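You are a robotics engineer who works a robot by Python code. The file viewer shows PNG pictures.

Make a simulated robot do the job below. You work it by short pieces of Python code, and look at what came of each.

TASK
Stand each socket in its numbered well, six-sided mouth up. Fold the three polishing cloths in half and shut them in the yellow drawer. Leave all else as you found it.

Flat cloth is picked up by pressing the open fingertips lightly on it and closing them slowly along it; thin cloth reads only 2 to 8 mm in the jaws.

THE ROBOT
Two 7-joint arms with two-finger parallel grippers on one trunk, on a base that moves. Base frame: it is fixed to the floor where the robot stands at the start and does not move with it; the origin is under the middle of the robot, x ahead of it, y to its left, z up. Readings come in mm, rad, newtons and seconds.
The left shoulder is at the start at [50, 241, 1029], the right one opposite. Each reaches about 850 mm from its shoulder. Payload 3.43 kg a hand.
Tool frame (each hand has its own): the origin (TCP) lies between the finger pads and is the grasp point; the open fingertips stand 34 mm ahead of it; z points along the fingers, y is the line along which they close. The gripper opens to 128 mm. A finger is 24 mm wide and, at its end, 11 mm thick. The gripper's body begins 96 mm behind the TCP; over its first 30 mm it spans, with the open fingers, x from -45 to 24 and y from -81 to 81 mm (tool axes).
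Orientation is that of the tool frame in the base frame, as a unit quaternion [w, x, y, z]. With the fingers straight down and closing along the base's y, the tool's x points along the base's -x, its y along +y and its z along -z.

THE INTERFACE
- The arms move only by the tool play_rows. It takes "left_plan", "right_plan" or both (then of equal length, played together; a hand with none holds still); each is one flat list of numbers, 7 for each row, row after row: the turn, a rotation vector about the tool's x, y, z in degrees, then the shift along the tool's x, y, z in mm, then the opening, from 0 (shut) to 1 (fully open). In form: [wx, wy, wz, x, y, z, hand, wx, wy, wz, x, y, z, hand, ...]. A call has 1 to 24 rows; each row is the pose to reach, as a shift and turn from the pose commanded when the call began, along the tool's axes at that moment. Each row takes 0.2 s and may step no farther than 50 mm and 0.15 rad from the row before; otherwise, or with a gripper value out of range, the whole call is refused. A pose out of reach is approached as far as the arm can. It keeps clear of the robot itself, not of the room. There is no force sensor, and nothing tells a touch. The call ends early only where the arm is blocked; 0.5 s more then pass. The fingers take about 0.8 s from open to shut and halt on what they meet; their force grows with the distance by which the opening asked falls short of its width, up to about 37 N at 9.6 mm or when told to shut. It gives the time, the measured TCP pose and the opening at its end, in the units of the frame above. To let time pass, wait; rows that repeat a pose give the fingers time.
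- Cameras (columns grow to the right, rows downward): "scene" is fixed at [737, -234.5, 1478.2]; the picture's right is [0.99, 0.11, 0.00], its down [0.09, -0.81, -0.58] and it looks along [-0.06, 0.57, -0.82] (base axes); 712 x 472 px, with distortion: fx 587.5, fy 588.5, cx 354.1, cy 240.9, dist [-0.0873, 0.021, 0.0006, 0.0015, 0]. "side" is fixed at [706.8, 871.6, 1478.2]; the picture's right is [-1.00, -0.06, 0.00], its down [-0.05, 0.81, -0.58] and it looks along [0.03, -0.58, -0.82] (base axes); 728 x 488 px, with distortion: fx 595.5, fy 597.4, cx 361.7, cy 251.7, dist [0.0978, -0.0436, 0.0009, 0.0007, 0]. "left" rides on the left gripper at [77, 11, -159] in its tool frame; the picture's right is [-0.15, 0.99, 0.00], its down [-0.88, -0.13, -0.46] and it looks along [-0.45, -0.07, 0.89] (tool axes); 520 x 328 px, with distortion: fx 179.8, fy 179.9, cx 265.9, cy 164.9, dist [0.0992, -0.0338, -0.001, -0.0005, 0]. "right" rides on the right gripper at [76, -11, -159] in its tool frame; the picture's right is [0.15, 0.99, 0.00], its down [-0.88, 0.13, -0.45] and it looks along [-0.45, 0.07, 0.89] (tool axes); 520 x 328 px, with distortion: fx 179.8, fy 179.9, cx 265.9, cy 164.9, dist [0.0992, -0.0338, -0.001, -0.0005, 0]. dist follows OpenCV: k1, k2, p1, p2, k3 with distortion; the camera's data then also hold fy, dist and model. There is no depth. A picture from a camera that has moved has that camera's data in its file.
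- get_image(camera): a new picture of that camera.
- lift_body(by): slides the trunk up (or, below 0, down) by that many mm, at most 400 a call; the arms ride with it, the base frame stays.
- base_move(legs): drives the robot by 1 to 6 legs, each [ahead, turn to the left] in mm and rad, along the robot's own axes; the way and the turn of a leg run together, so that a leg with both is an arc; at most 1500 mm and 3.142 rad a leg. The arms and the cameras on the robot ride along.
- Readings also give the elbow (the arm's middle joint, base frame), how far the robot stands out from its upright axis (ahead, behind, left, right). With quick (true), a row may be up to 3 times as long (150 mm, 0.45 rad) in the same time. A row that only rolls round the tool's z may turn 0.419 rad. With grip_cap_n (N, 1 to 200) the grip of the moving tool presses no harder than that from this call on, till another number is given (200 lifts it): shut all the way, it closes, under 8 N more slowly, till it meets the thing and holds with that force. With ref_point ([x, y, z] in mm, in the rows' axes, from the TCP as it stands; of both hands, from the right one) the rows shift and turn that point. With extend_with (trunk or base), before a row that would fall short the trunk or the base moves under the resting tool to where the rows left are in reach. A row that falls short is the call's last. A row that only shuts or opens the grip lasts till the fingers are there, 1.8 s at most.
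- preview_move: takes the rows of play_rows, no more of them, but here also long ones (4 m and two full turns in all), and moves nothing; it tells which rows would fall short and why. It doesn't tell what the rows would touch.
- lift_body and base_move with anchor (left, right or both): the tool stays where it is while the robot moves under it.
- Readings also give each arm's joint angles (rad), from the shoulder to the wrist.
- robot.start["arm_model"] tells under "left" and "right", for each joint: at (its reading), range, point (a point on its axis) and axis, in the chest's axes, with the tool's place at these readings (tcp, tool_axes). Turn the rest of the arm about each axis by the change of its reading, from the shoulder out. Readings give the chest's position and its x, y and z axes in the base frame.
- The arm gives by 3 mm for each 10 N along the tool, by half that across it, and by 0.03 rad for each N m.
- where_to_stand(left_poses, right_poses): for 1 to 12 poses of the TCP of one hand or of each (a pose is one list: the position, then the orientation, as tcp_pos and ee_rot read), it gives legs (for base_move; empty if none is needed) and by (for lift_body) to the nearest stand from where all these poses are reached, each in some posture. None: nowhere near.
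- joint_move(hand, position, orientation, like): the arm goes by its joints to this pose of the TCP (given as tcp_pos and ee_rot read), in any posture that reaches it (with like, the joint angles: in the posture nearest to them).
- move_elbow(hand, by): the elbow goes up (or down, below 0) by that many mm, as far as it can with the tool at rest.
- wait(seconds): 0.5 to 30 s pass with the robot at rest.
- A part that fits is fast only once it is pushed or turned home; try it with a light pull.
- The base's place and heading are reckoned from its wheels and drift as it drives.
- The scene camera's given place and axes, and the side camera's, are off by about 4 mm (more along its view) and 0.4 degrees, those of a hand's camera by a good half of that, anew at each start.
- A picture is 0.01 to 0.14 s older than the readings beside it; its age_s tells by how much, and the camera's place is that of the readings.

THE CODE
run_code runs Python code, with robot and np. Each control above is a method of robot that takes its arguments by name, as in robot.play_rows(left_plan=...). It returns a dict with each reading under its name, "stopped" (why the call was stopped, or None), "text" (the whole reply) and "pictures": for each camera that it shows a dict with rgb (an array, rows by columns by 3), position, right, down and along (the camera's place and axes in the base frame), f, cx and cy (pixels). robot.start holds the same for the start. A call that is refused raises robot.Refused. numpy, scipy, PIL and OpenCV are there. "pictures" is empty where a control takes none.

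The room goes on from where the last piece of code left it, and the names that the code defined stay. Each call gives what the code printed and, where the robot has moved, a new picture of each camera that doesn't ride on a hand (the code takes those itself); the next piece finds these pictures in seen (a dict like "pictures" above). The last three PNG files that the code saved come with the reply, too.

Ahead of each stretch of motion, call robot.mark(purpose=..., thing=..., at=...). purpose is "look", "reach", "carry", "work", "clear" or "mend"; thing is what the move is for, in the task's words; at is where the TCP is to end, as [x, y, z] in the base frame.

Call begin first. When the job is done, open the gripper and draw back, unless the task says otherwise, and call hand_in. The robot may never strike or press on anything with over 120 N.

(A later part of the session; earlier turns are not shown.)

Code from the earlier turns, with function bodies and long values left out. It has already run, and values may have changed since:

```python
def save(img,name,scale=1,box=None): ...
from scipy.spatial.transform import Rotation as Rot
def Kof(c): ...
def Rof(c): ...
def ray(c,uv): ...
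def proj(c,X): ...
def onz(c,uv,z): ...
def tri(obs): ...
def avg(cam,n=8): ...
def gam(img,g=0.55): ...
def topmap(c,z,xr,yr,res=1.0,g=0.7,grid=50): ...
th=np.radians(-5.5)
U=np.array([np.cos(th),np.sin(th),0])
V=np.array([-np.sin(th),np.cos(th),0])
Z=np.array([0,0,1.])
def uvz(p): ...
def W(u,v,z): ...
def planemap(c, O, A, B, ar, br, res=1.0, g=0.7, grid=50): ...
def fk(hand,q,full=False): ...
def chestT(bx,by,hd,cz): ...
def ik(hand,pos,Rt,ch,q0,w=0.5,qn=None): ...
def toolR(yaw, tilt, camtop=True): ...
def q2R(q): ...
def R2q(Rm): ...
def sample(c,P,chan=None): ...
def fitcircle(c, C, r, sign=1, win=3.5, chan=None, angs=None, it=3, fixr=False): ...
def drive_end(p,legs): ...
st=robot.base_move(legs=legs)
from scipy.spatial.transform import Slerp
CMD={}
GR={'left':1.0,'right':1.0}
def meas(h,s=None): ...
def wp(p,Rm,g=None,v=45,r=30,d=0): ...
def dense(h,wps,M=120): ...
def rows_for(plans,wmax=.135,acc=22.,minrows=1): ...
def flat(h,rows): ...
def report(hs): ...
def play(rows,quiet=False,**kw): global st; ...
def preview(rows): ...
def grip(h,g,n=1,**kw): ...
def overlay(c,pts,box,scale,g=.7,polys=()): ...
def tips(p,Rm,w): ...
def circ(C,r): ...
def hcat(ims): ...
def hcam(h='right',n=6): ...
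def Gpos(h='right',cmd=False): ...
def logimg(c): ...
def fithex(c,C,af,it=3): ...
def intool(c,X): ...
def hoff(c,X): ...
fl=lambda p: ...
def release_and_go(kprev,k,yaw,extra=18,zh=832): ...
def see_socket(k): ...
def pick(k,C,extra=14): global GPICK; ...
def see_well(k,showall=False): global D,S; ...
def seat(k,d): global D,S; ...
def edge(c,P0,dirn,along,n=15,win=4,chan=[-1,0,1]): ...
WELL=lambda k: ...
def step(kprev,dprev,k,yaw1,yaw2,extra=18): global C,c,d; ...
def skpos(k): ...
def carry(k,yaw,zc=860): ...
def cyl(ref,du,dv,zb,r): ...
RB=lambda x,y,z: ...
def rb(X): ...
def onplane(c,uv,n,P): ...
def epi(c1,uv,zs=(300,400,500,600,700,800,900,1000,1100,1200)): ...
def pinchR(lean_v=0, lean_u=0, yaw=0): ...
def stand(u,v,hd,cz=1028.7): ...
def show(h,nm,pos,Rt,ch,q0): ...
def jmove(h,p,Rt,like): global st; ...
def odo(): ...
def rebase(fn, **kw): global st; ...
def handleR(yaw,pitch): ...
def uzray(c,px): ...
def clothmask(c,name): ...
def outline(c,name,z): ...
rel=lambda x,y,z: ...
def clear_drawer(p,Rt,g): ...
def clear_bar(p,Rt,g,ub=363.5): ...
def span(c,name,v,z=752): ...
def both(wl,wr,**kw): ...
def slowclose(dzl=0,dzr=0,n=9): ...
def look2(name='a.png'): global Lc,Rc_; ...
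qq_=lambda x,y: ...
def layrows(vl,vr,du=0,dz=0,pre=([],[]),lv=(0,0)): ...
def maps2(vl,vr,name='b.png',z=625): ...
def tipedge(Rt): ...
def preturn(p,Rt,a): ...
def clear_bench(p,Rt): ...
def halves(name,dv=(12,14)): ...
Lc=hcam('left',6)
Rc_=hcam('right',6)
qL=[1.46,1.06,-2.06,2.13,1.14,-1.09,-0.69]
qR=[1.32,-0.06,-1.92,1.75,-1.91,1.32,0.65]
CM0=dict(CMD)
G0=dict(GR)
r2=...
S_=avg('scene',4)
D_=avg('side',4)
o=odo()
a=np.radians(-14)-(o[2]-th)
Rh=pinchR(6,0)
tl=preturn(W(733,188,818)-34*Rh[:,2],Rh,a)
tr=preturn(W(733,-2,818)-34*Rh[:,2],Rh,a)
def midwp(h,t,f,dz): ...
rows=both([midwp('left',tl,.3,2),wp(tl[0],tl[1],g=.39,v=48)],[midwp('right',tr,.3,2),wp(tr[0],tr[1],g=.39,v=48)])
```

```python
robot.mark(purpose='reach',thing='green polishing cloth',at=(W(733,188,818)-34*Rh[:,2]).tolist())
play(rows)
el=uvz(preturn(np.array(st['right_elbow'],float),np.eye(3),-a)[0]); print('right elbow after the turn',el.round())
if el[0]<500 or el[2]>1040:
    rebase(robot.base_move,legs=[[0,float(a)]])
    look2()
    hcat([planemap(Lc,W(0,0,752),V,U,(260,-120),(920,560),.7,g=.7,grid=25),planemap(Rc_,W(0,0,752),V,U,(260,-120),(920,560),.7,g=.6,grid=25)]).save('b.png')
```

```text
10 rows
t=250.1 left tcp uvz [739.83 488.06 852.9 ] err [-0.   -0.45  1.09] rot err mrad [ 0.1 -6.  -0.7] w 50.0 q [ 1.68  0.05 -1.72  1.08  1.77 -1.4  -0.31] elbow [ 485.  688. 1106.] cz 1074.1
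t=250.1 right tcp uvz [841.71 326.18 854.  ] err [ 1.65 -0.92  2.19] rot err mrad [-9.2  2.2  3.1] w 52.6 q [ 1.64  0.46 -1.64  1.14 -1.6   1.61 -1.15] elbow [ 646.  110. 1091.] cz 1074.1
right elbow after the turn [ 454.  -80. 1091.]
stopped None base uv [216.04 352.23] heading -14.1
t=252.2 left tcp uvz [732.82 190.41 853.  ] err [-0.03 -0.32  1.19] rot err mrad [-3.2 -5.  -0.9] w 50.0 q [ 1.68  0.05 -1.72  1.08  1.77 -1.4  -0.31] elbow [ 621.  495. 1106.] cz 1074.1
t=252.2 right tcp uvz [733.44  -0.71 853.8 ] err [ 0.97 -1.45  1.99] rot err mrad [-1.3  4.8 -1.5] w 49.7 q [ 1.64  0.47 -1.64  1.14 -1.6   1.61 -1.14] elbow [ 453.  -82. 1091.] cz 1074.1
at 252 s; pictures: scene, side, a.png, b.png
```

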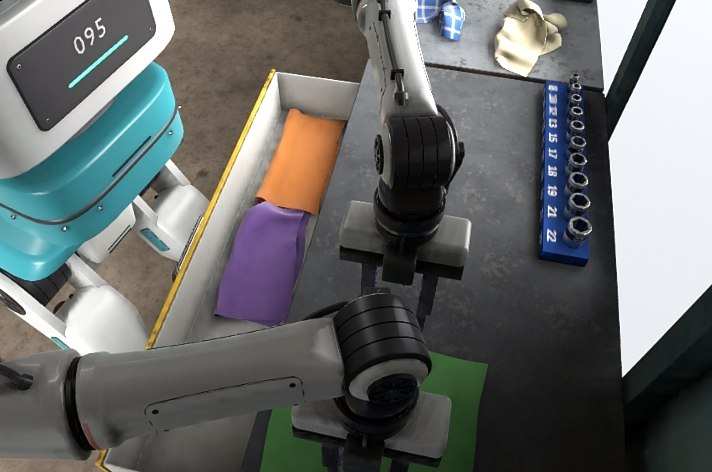

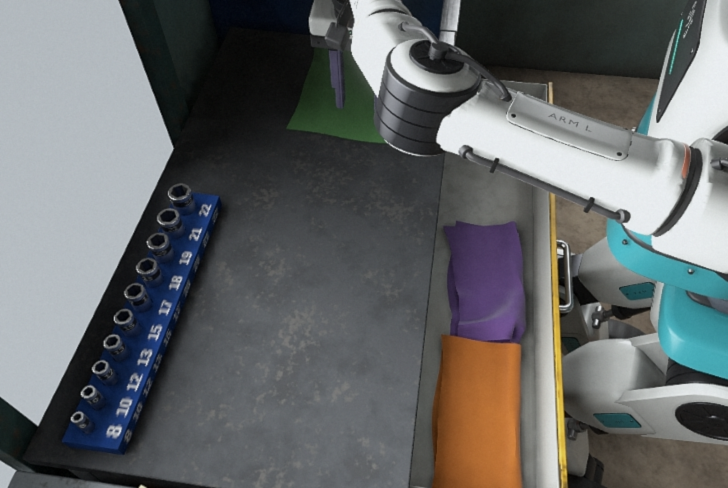

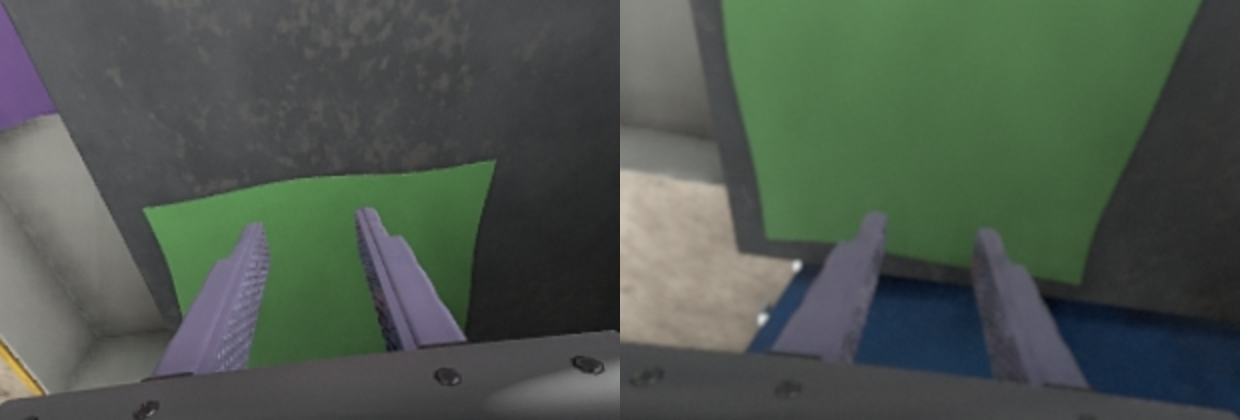

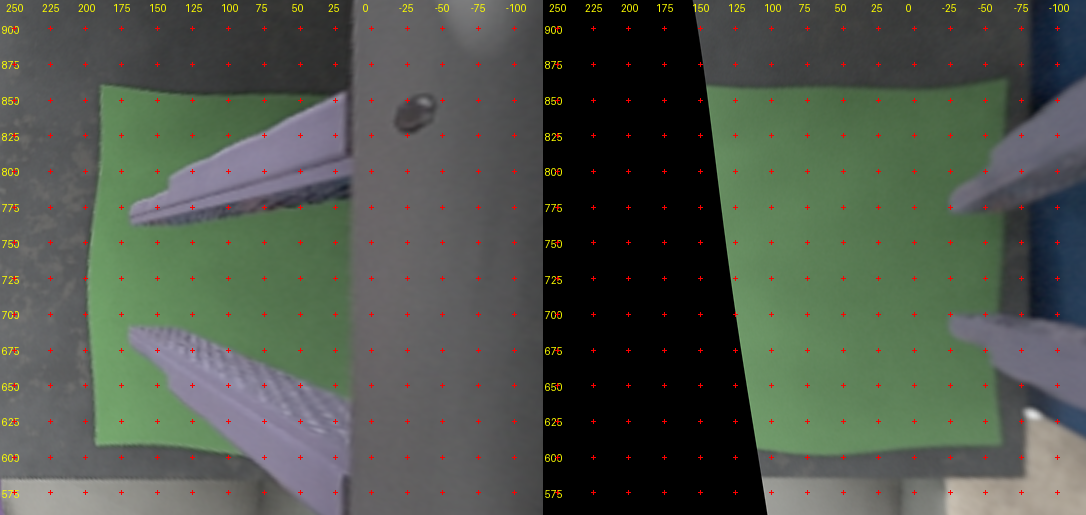

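```python
print('L span',span(Lc,'green',178),'R span',span(Rc_,'green',-15))
PL=W(735,170,751); PR=W(738,-26,751)
rows=both([wp(PL+Z*22,Rh,v=35,d=34,r=10),wp(PL+Z*4,Rh,v=12,d=34)],[wp(PR+Z*24,Rh,v=35,d=34,r=10),wp(PR+Z*5,Rh,v=12,d=34)])
robot.mark(purpose='reach',thing='green polishing cloth',at=(PL-34*Rh[:,2]).tolist())
play(rows)
look2()
```

```text
L span (np.float64(608.695537357261), np.float64(860.4853809446789)) R span (np.float64(607.3399661666487), np.float64(858.7967658395488))
4 rows
t=253.3 left tcp uvz [734.91 172.93 789.7 ] err [-0.09 -0.62  0.89] rot err mrad [-1.7 -3.7 -3. ] w 50.0 q [ 1.56 -0.03 -1.75  0.96  1.7  -1.32 -0.35] elbow [ 617.  471. 1067.] cz 1074.1
t=253.3 right tcp uvz [738.24 -24.46 791.  ] err [ 0.24 -2.01  1.19] rot err mrad [-1.3  4.8 -3.5] w 49.7 q [ 1.53  0.47 -1.67  1.06 -1.64  1.49 -1.21] elbow [ 453.  -82. 1061.] cz 1074.1
at 253 s; pictures: scene, side, a.png
```

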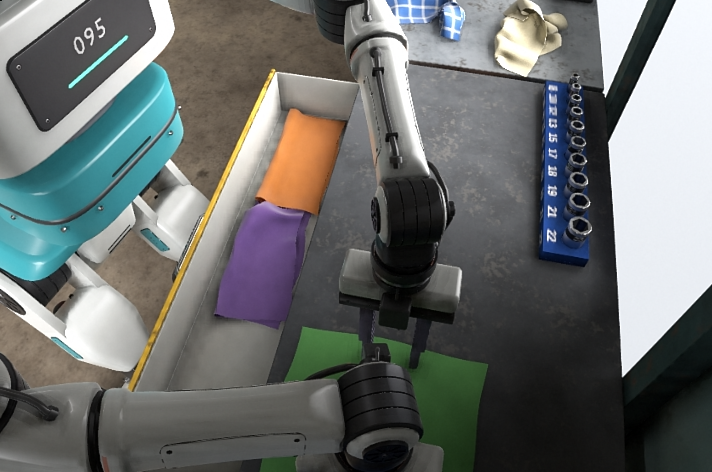

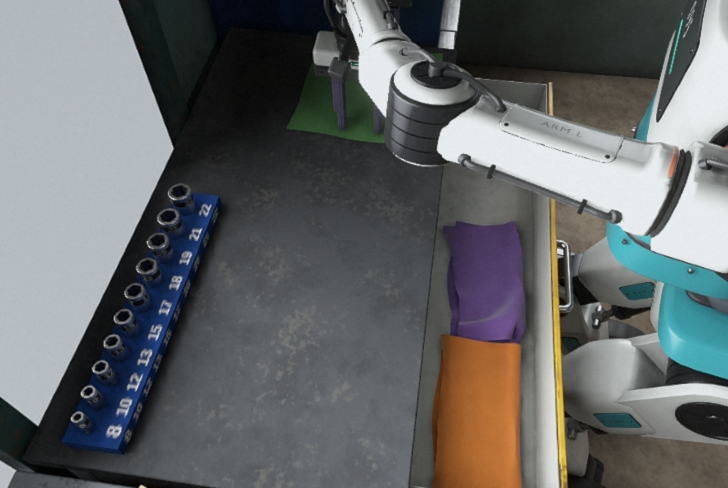

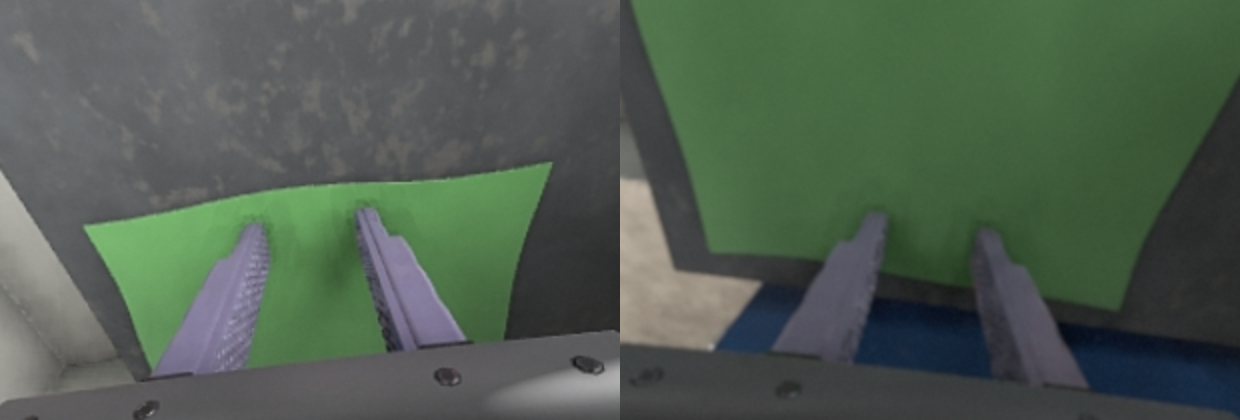

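```python
halves('green')
tg={'left':(736.3,784.0),'right':(736.3,785.5)}
rows={}
for h,(u,z) in tg.items():
    p,R_=CMD[h]; t=uvz(p); rows[h]=[(W(u,t[1],z+1.5),R_,.39),(W(u,t[1],z),R_,.39)]
robot.mark(purpose='reach',thing='green polishing cloth',at=rows['left'][-1][0].tolist())
play(rows)
```

```text
left near 125.1 far 127.4
right near 130.9 far 124.1
2 rows
t=254.0 left tcp uvz [736.01 172.94 785.9 ] err [-0.29 -0.61  1.9 ] rot err mrad [-3.2 -5.  -2.9] w 50.0 q [ 1.55 -0.03 -1.75  0.96  1.69 -1.31 -0.35] elbow [ 617.  470. 1065.] cz 1074.1
t=254.0 right tcp uvz [737.06 -24.67 787.8 ] err [ 0.76 -2.22  2.3 ] rot err mrad [-1.3  4.8 -3.5] w 49.7 q [ 1.52  0.47 -1.67  1.07 -1.65  1.49 -1.21] elbow [ 452.  -83. 1059.] cz 1074.1
at 254 s; pictures: scene, side
```

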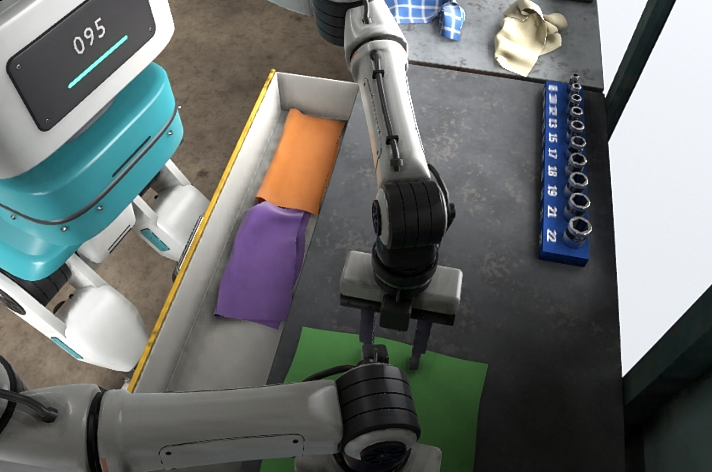

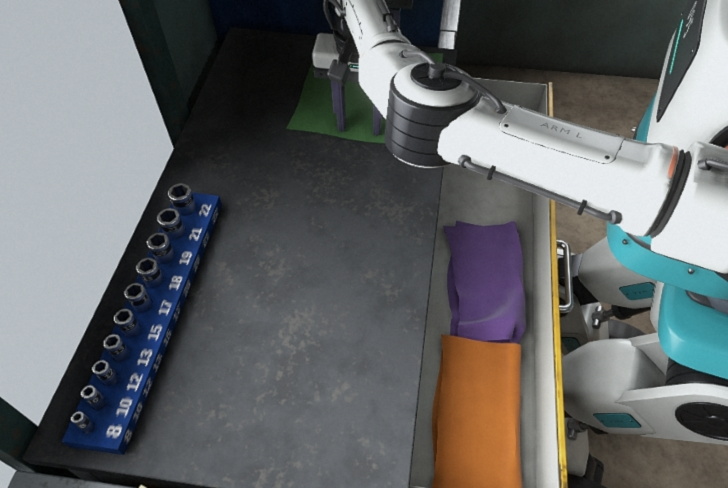

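```python
robot.mark(purpose='work',thing='green polishing cloth',at=CMD['left'][0].tolist())
play({h:[(CMD[h][0],CMD[h][1],0.)]*2 for h in ('left','right')},grip_cap_n=5)
look2(); halves('green')
```

```text
2 rows
t=258.5 left tcp uvz [736.53 172.79 785.6 ] err [ 0.23 -0.77  1.6 ] rot err mrad [ 2.4 -5.3 -3. ] w 0.0 q [ 1.55 -0.03 -1.75  0.95  1.69 -1.32 -0.36] elbow [ 616.  469. 1064.] cz 1074.1
t=258.5 right tcp uvz [736.57 -23.81 788.1 ] err [ 0.27 -1.37  2.6 ] rot err mrad [-2.8  3.3 -6.2] w 0.0 q [ 1.53  0.47 -1.67  1.07 -1.65  1.49 -1.2 ] elbow [ 451.  -83. 1059.] cz 1074.1
left near 119.7 far 124.3
right near 127.8 far 126.2
at 259 s; pictures: scene, side, a.png
```

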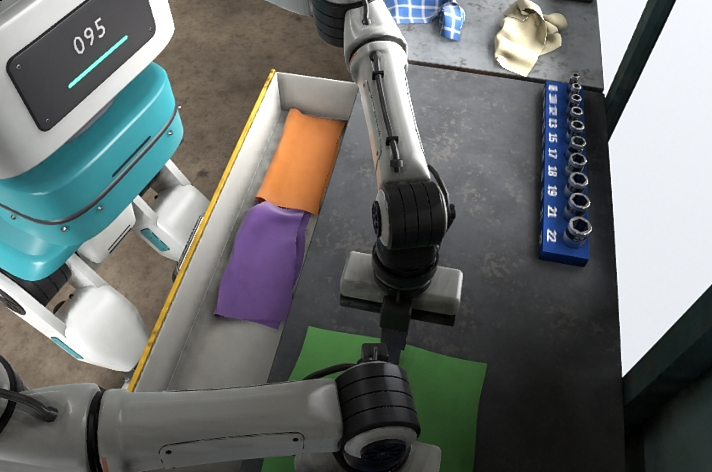

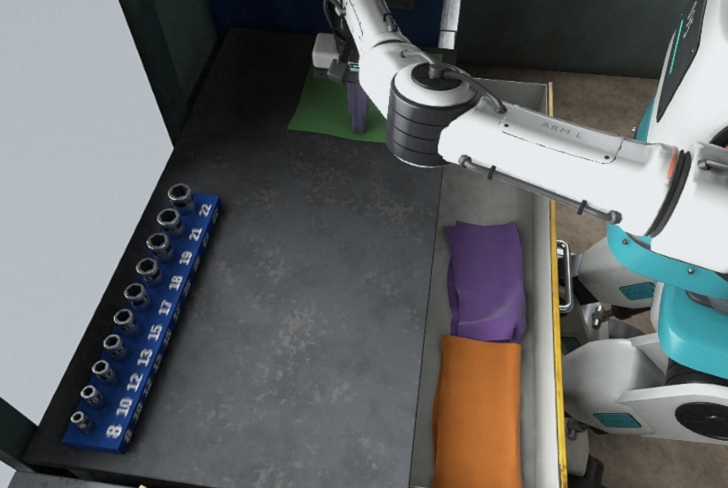

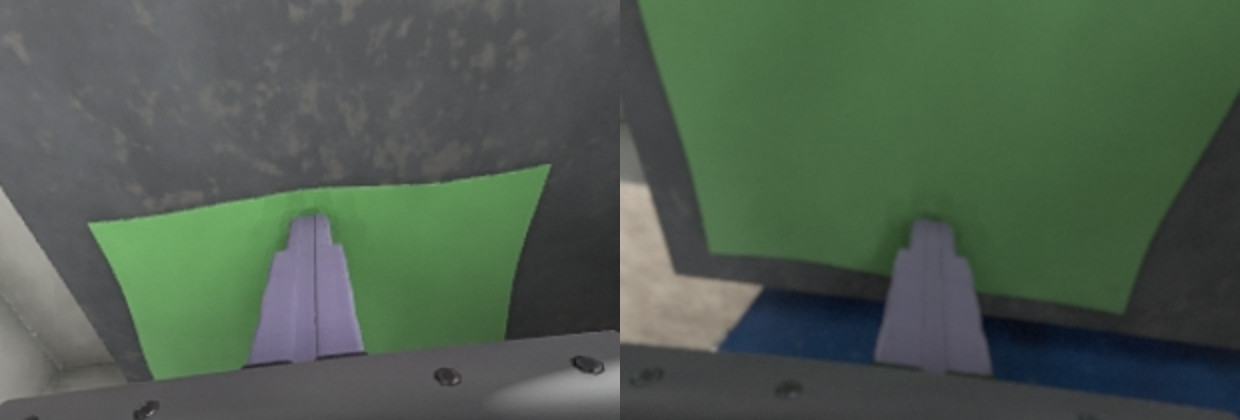

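```python
Ru=pinchR(1,0)
tg={'left':(736.3,174,782.9),'right':(736.3,-19,784.3)}
rows={}
for h,(u,v,z) in tg.items():
    p,R_=CMD[h]; Rm=Slerp([0,1],Rot.from_matrix([R_,Ru]))([.4,.8]).as_matrix(); q=W(u,v,z)
    rows[h]=[(p+Z*8,R_,0.),(p+(q-p)*.4+Z*13,Rm[0],.25),(p+(q-p)*.8+Z*14,Rm[1],.55),(q+Z*14,Ru,.55),(q+Z*11,Ru,.55),(q+Z*7,Ru,.55),(q+Z*3.5,Ru,.55),(q+Z*1,Ru,.55),(q,Ru,.55)]
robot.mark(purpose='mend',thing='green polishing cloth',at=rows['left'][-1][0].tolist())
play(rows,grip_cap_n=200)
look2(); halves('green')
```

```text
9 rows
t=260.6 left tcp uvz [735.96 173.54 785.1 ] err [-0.34 -0.46  2.2 ] rot err mrad [-3.9 -2.1 -5.9] w 70.2 q [ 1.57 -0.11 -1.78  0.84  1.72 -1.39 -0.39] elbow [ 607.  446. 1066.] cz 1072.1
t=260.6 right tcp uvz [736.71 -21.09 787.1 ] err [ 0.41 -2.09  2.8 ] rot err mrad [ 0.7  4.8 -3.1] w 69.8 q [ 1.52  0.49 -1.65  1.04 -1.58  1.47 -1.26] elbow [ 447.  -88. 1056.] cz 1072.1
left near 120.2 far 125.3
right near 127.4 far 125.1
at 261 s; pictures: scene, side, a.png
```

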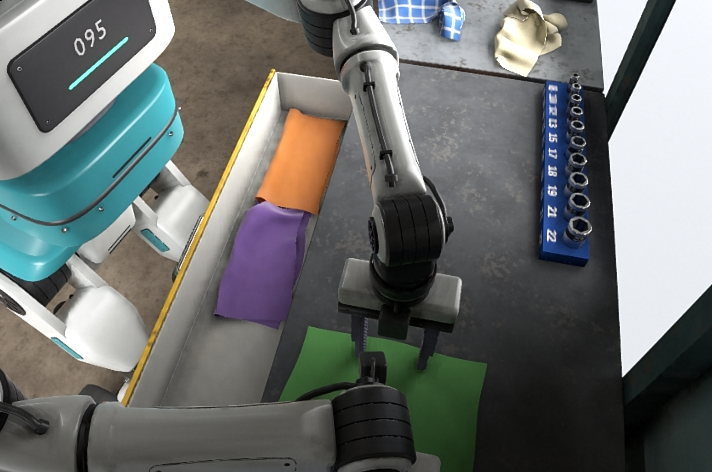

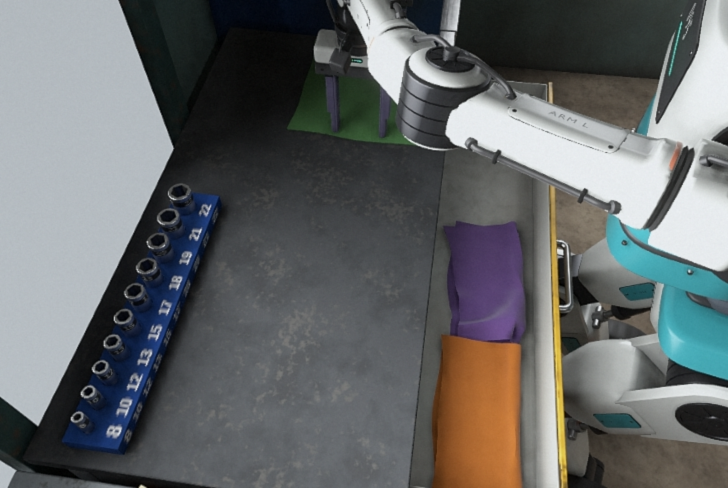

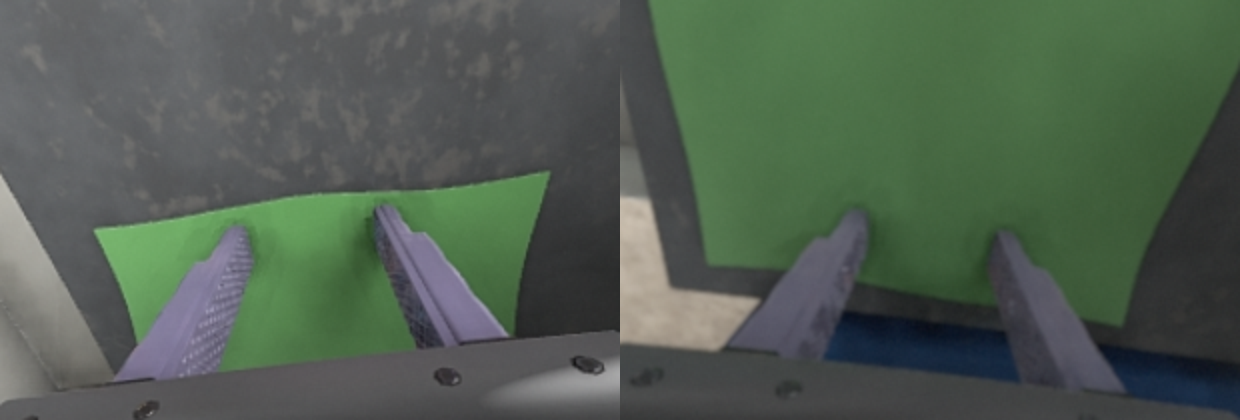

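```python
robot.mark(purpose='work',thing='green polishing cloth',at=CMD['left'][0].tolist())
play({h:[(CMD[h][0],CMD[h][1],0.)]*2 for h in ('left','right')},grip_cap_n=6)
look2(); halves('green')
```

```text
2 rows
t=266.5 left tcp uvz [735.97 173.34 784.9 ] err [-0.33 -0.66  2.  ] rot err mrad [ 1.5 -8.  -1.5] w 4.0 q [ 1.57 -0.12 -1.78  0.84  1.71 -1.39 -0.38] elbow [ 606.  445. 1066.] cz 1072.0
t=266.5 right tcp uvz [736.37 -20.62 788.1 ] err [ 0.07 -1.62  3.8 ] rot err mrad [-5.2 -0.6 -3.1] w 5.0 q [ 1.52  0.5  -1.65  1.06 -1.58  1.47 -1.25] elbow [ 447.  -90. 1056.] cz 1072.0
left near 95.2 far 94.3
right near 115.1 far 95.4
at 267 s; pictures: scene, side, a.png
```

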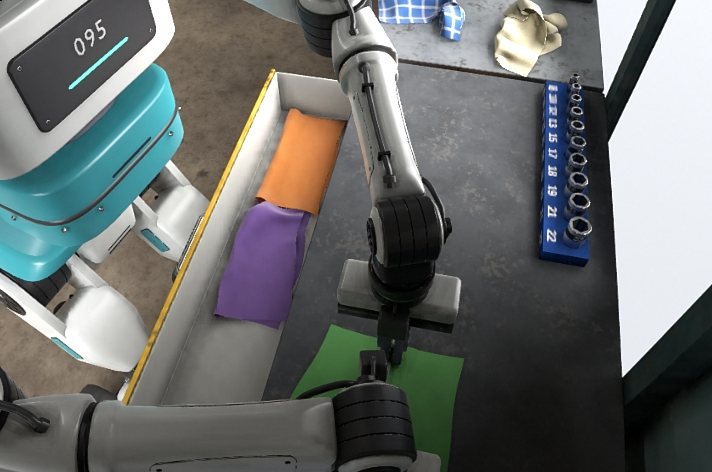

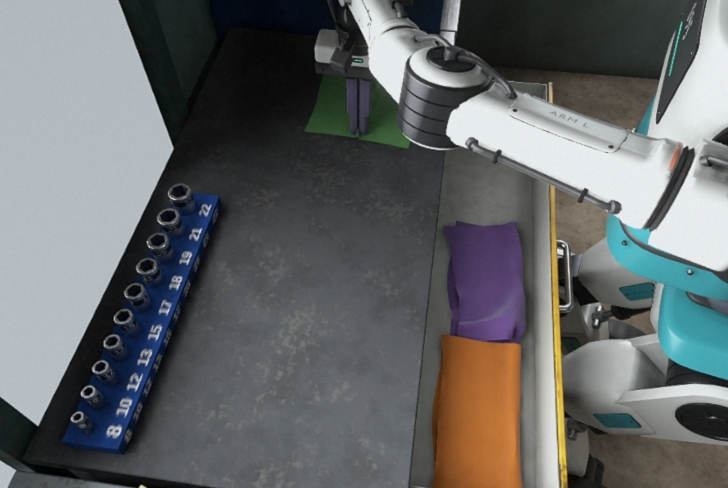

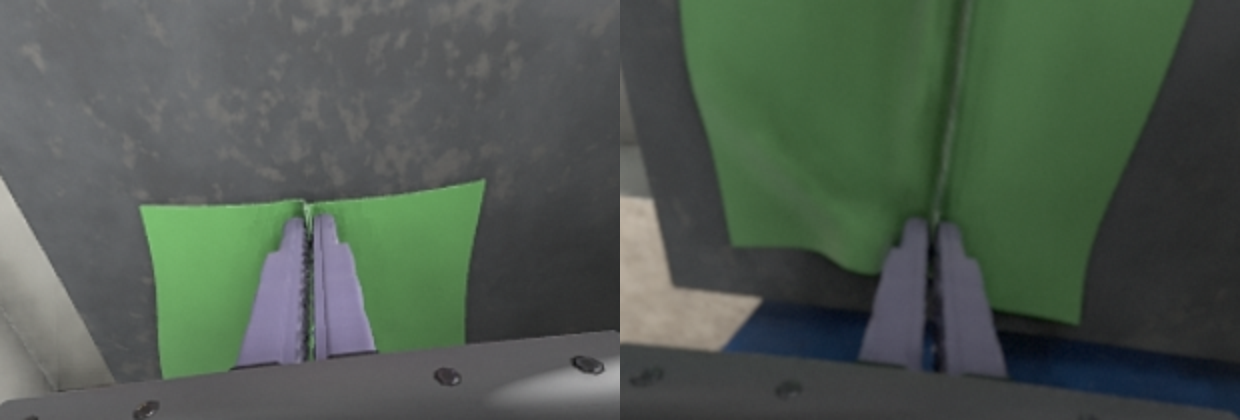

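```python
def path(v0,dv,z0):
    return [wp(W(736,v0+2,z0+25),pinchR(1,0),v=14,r=10,d=34),wp(W(728,v0+14,850),pinchR(1,0),v=28,r=25,d=34),wp(W(690,v0+28,884),pinchR(0,-3),v=32,r=25,d=34),wp(W(542,v0+dv,872),pinchR(0,-12),v=32,d=34)]
rows=both(path(174,42,750),path(-19,43,751),acc=10)
for h in rows: rows[h]=[(CMD[h][0],CMD[h][1],0.)]*2+rows[h]
preview(rows)
robot.mark(purpose='carry',thing='green polishing cloth',at=rows['left'][-1][0].tolist())
play(rows,grip_cap_n=200)
look2()
hcat([planemap(Lc,W(0,0,622),V,U,(330,-80),(620,380),.7,g=.7,grid=25),planemap(Rc_,W(0,0,622),V,U,(330,-80),(620,380),.7,g=.6,grid=25)]).save('b.png')
```

```text
15 rows: every row is in reach
15 rows
t=270.9 left tcp uvz [534.62 215.33 905.8 ] err [-0.31 -0.67  0.54] rot err mrad [ 1.6 -3.4 -1.9] w 3.2 q [ 1.97  0.01 -1.69  1.85  1.74 -1.46  0.48] elbow [ 598.  488. 1191.] cz 1074.0
t=270.9 right tcp uvz [536.    22.58 908.1 ] err [ 1.07 -1.42  2.84] rot err mrad [-0.5  5.2 -5.1] w 2.2 q [ 1.71  1.13 -1.49  2.24 -1.55  1.57 -0.69] elbow [ 284. -194. 1097.] cz 1074.0
at 272 s; pictures: scene, side, a.png, b.png
```

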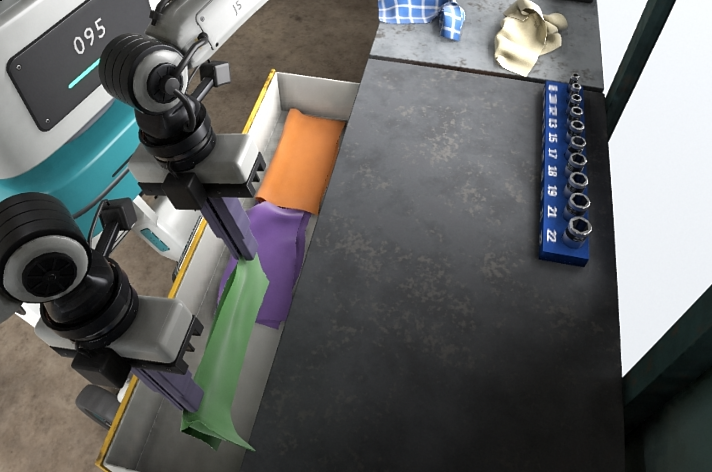

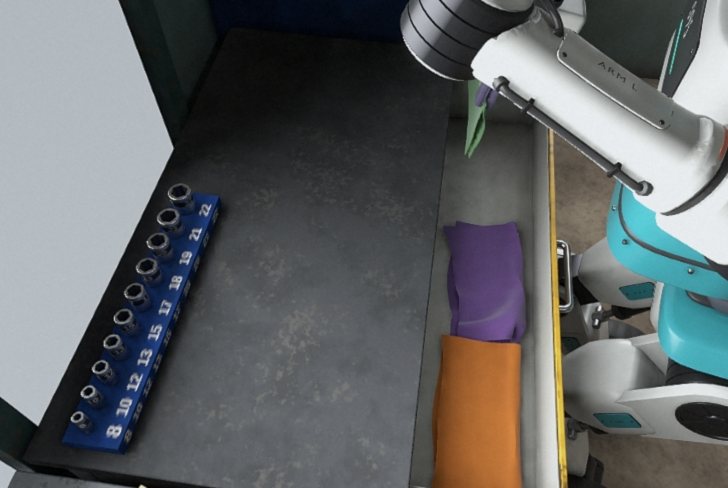

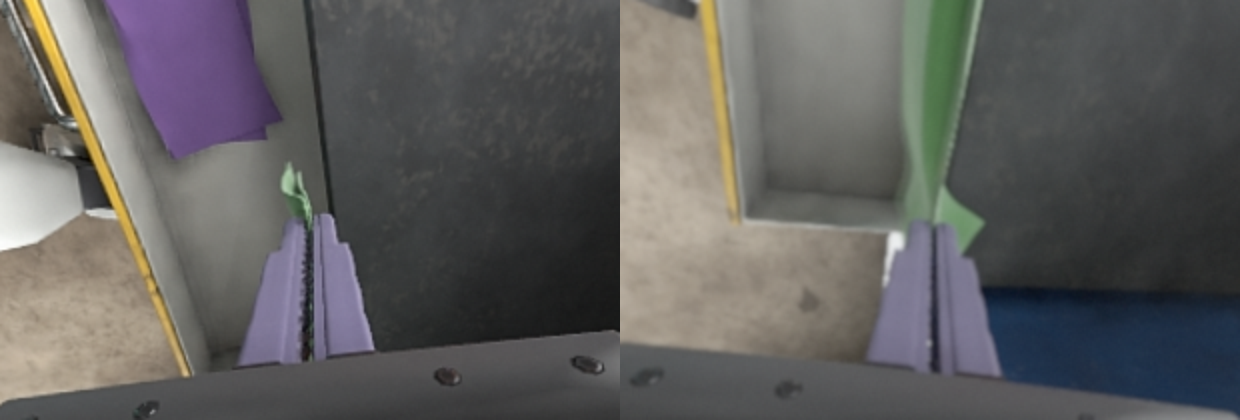

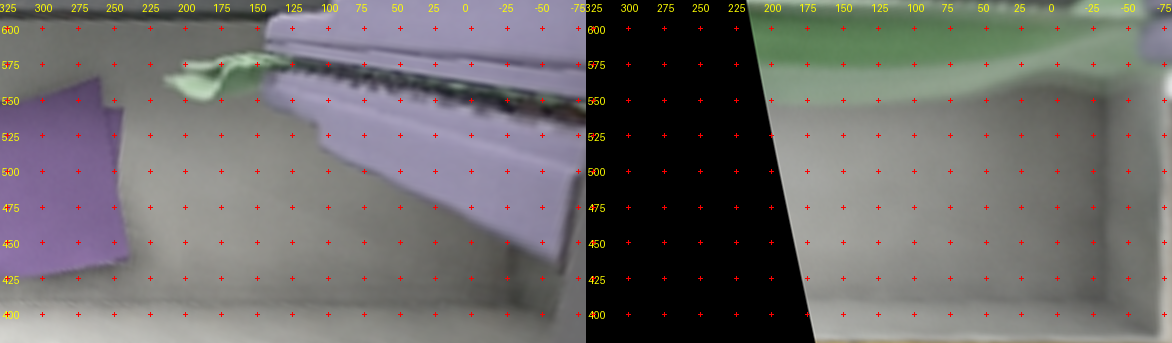

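```python
S_=avg('scene',5); D_=avg('side',4)
hcat([overlay(S_,[W(542,24,872),W(542,216,872)],(150,240,290,470),4,g=.7),planemap(S_,W(0,-22,0),U,Z,(490,640),(910,730),.2,g=.7,grid=10)]).save('a.png')
# far right corner by two views
print(uvz(tri([(S_,(255,451)),(Rc_,qq_(985-620,222))])[0]) if False else '')
```

```text
at 272 s; pictures: a.png
```

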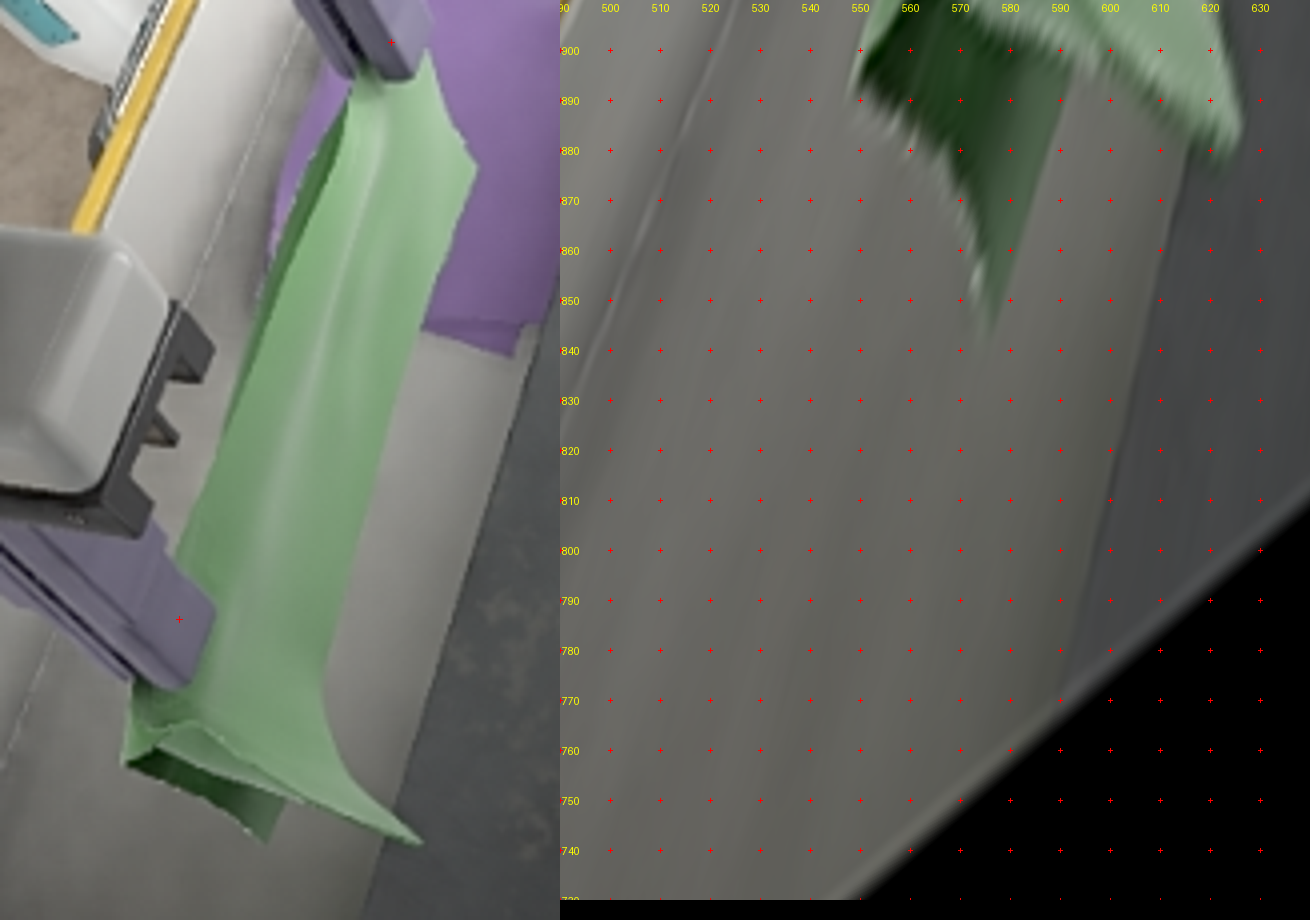

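```python
X,e=tri([(S_,np.array([255.5,450.8])),(Rc_,np.array(qq_(985-620,222)))]); print('far right',uvz(X),e)
X,e=tri([(S_,np.array([269,281.7])),(Lc,np.array(qq_(289,163))),(D_,np.array([468.5,157]))]); print('far left',uvz(X),e)
for z in (760,770,780): print('near right at',z,uvz(onz(S_,np.array([[216.5,450.3]]),z)))
for h,c in (('left',Lc),('right',Rc_)):
    p,R_=meas(h); print(h,'tips',uvz(p+34*R_[:,2]),'scene px',proj(S_,p+34*R_[:,2]))
hcat([overlay(Lc,[],(225,90,305,170),8,g=.9),overlay(Rc_,[],(230,100,310,180),8,g=.7),overlay(D_,[],(450,70,510,170),6,g=.7)]).save('a.png')
```

```text
far right [607.68   2.21 788.14] [array([ 2.1, -1.5]), array([-1.4,  1.1])]
far left [551.91 235.15 773.25] [array([-0.4, -1.7]), array([3.7, 2.8]), array([2.1, 2.9])]
near right at 760 [553.01  -2.83 760.  ]
near right at 770 [555.83  -5.06 770.  ]
near right at 780 [558.66  -7.28 780.  ]
left tips [541.8  215.38 872.57] scene px [246.99 250.35]
right tips [542.9   22.51 874.81] scene px [194.16 395.03]
at 272 s; pictures: a.png
```

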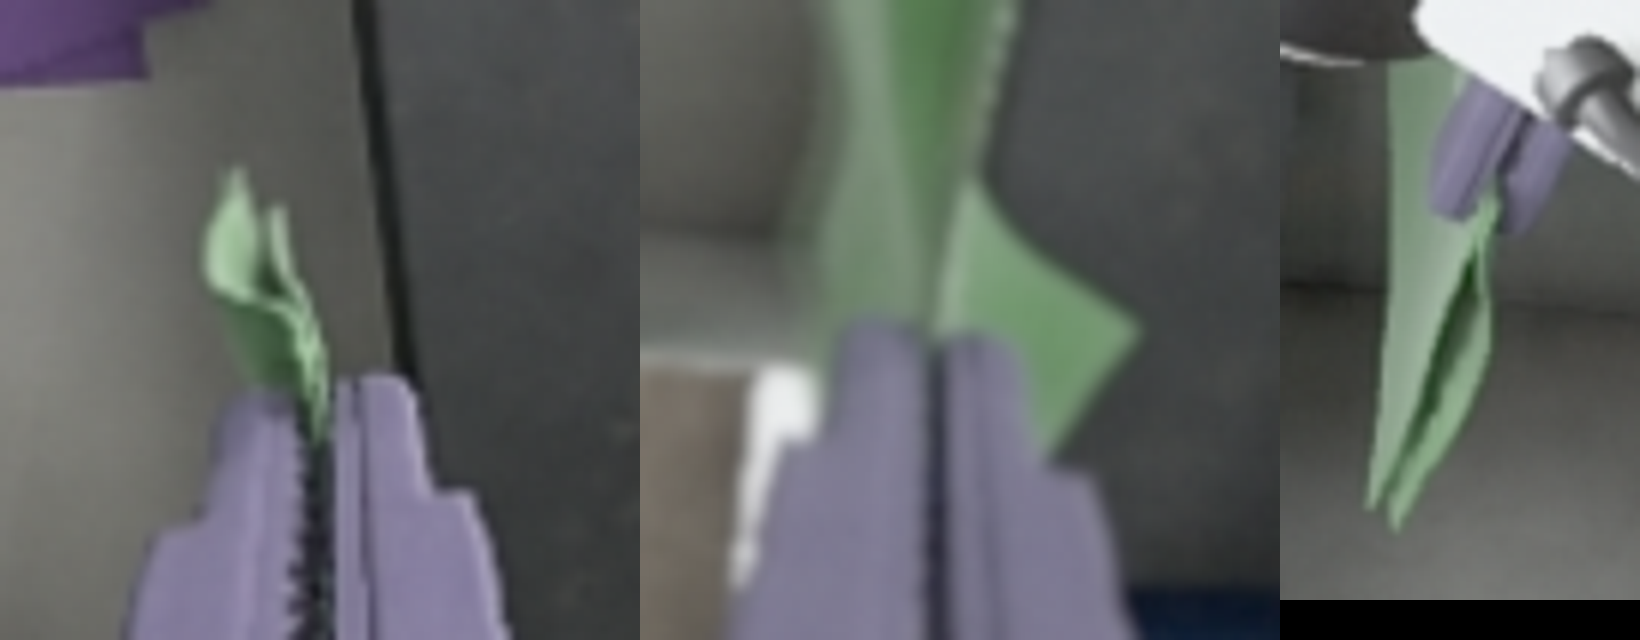

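```python
GL=[(519,832,12,24),(520,796,14,26),(558,740,24,22),(564,719,25,11),(552,706,22,11),(530,694,17,12)]
GRt=[(517,832,12,24),(517,797,14,26),(558,755,24,22),(564,736,25,11),(545,723,22,11),(518,708,17,12)]
def lay2(A,B,vl=215,vr=25):
    return both([wp(W(u,vl,z),pinchR(0,-t),v=s,r=8,d=34) for u,z,t,s in A],[wp(W(u,vr,z-1.5),pinchR(0,-t),v=s,r=8,d=34) for u,z,t,s in B],acc=9)
rows=lay2(GL,GRt)
print([round(min(clear_bench(p,R_) for p,R_,g in rows[h]),1) for h in rows])
r=robot.preview_move(**{h+'_plan':flat(h,rr) for h,rr in rows.items()}); print(len(rows['left']),r['text'])
if 'every row' in r['text']:
    robot.mark(purpose='work',thing='green polishing cloth',at=rows['left'][-1][0].tolist())
    play(rows)
    look2(); maps2(215,25)
    S_=avg('scene',4); D_=avg('side',4)
    hcat([overlay(S_,[],(140,280,300,472),4,g=.7),overlay(D_,[],(420,80,560,250),4,g=.7)]).save('c.png')
```

```text
[np.float64(-10.7), np.float64(-2.7)]
15 every row is in reach
15 rows
t=275.5 left tcp uvz [520.34 214.46 726.3 ] err [ 0.28 -0.54 -0.21] rot err mrad [-4.3 -2.9 -0.5] w 3.2 q [ 1.7  -0.18 -2.06  1.85  1.31 -1.24  0.78] elbow [ 597.  429. 1104.] cz 1073.6
t=275.5 right tcp uvz [508.05  23.9  741.6 ] err [-0.01 -1.1   2.59] rot err mrad [-2.2  7.  -1.6] w 2.2 q [ 1.33  1.22 -1.75  2.36 -2.17  1.19 -0.56] elbow [ 253. -200. 1041.] cz 1073.6
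at 276 s; pictures: scene, side, a.png, b.png, c.png
```

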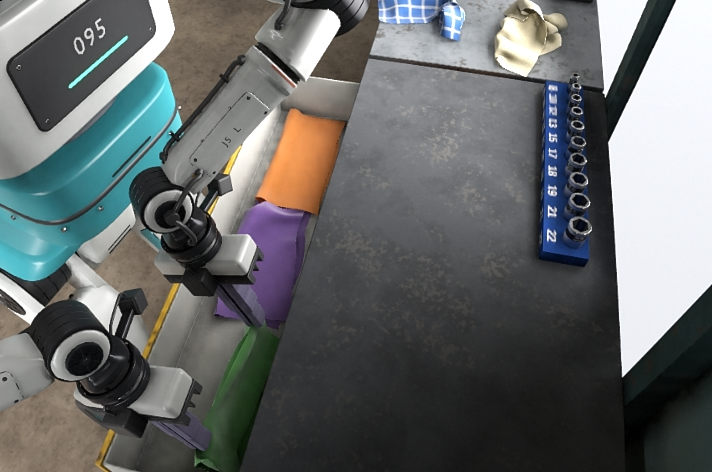

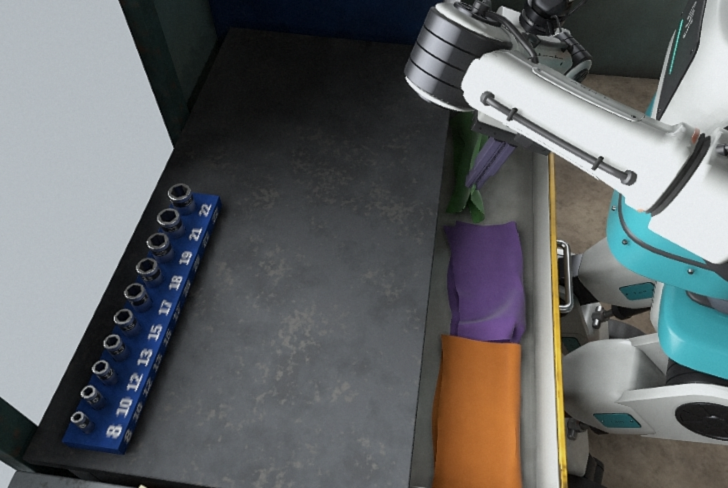

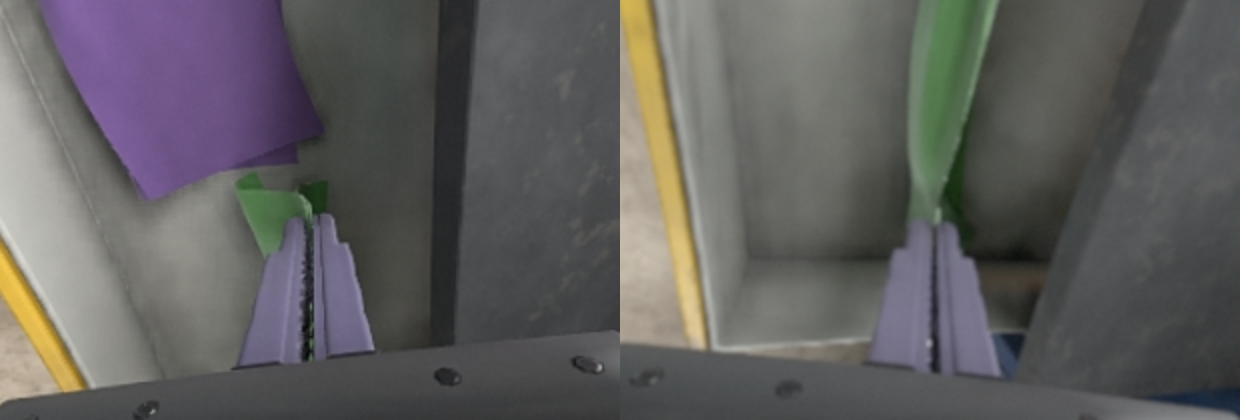

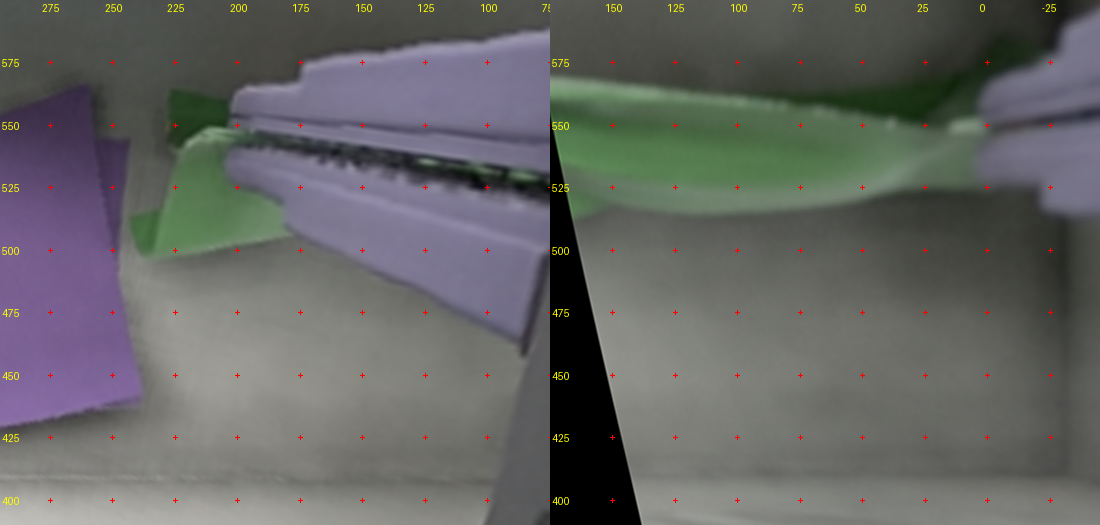

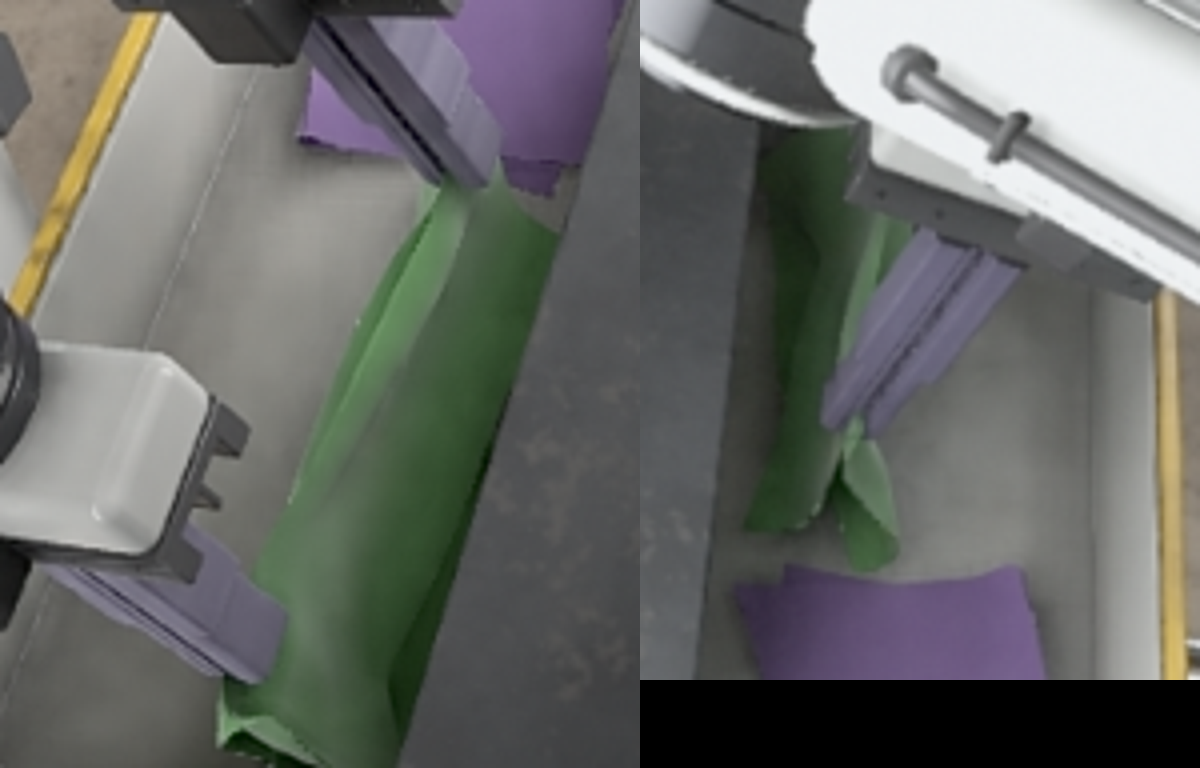

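```python
Lc=hcam('left',6); Rc_=hcam('right',6); D_=avg('side',6)
hcat([overlay(Lc,[],(215,100,290,170),9,g=.7),overlay(D_,[],(438,160,495,232),9,g=.6)]).save('a.png')
hcat([overlay(Rc_,[],(225,0,325,170),5,g=.55),overlay(S_,[],(185,315,290,472),5,g=.55)]).save('b.png')
```

```text
at 276 s; pictures: a.png, b.png
```

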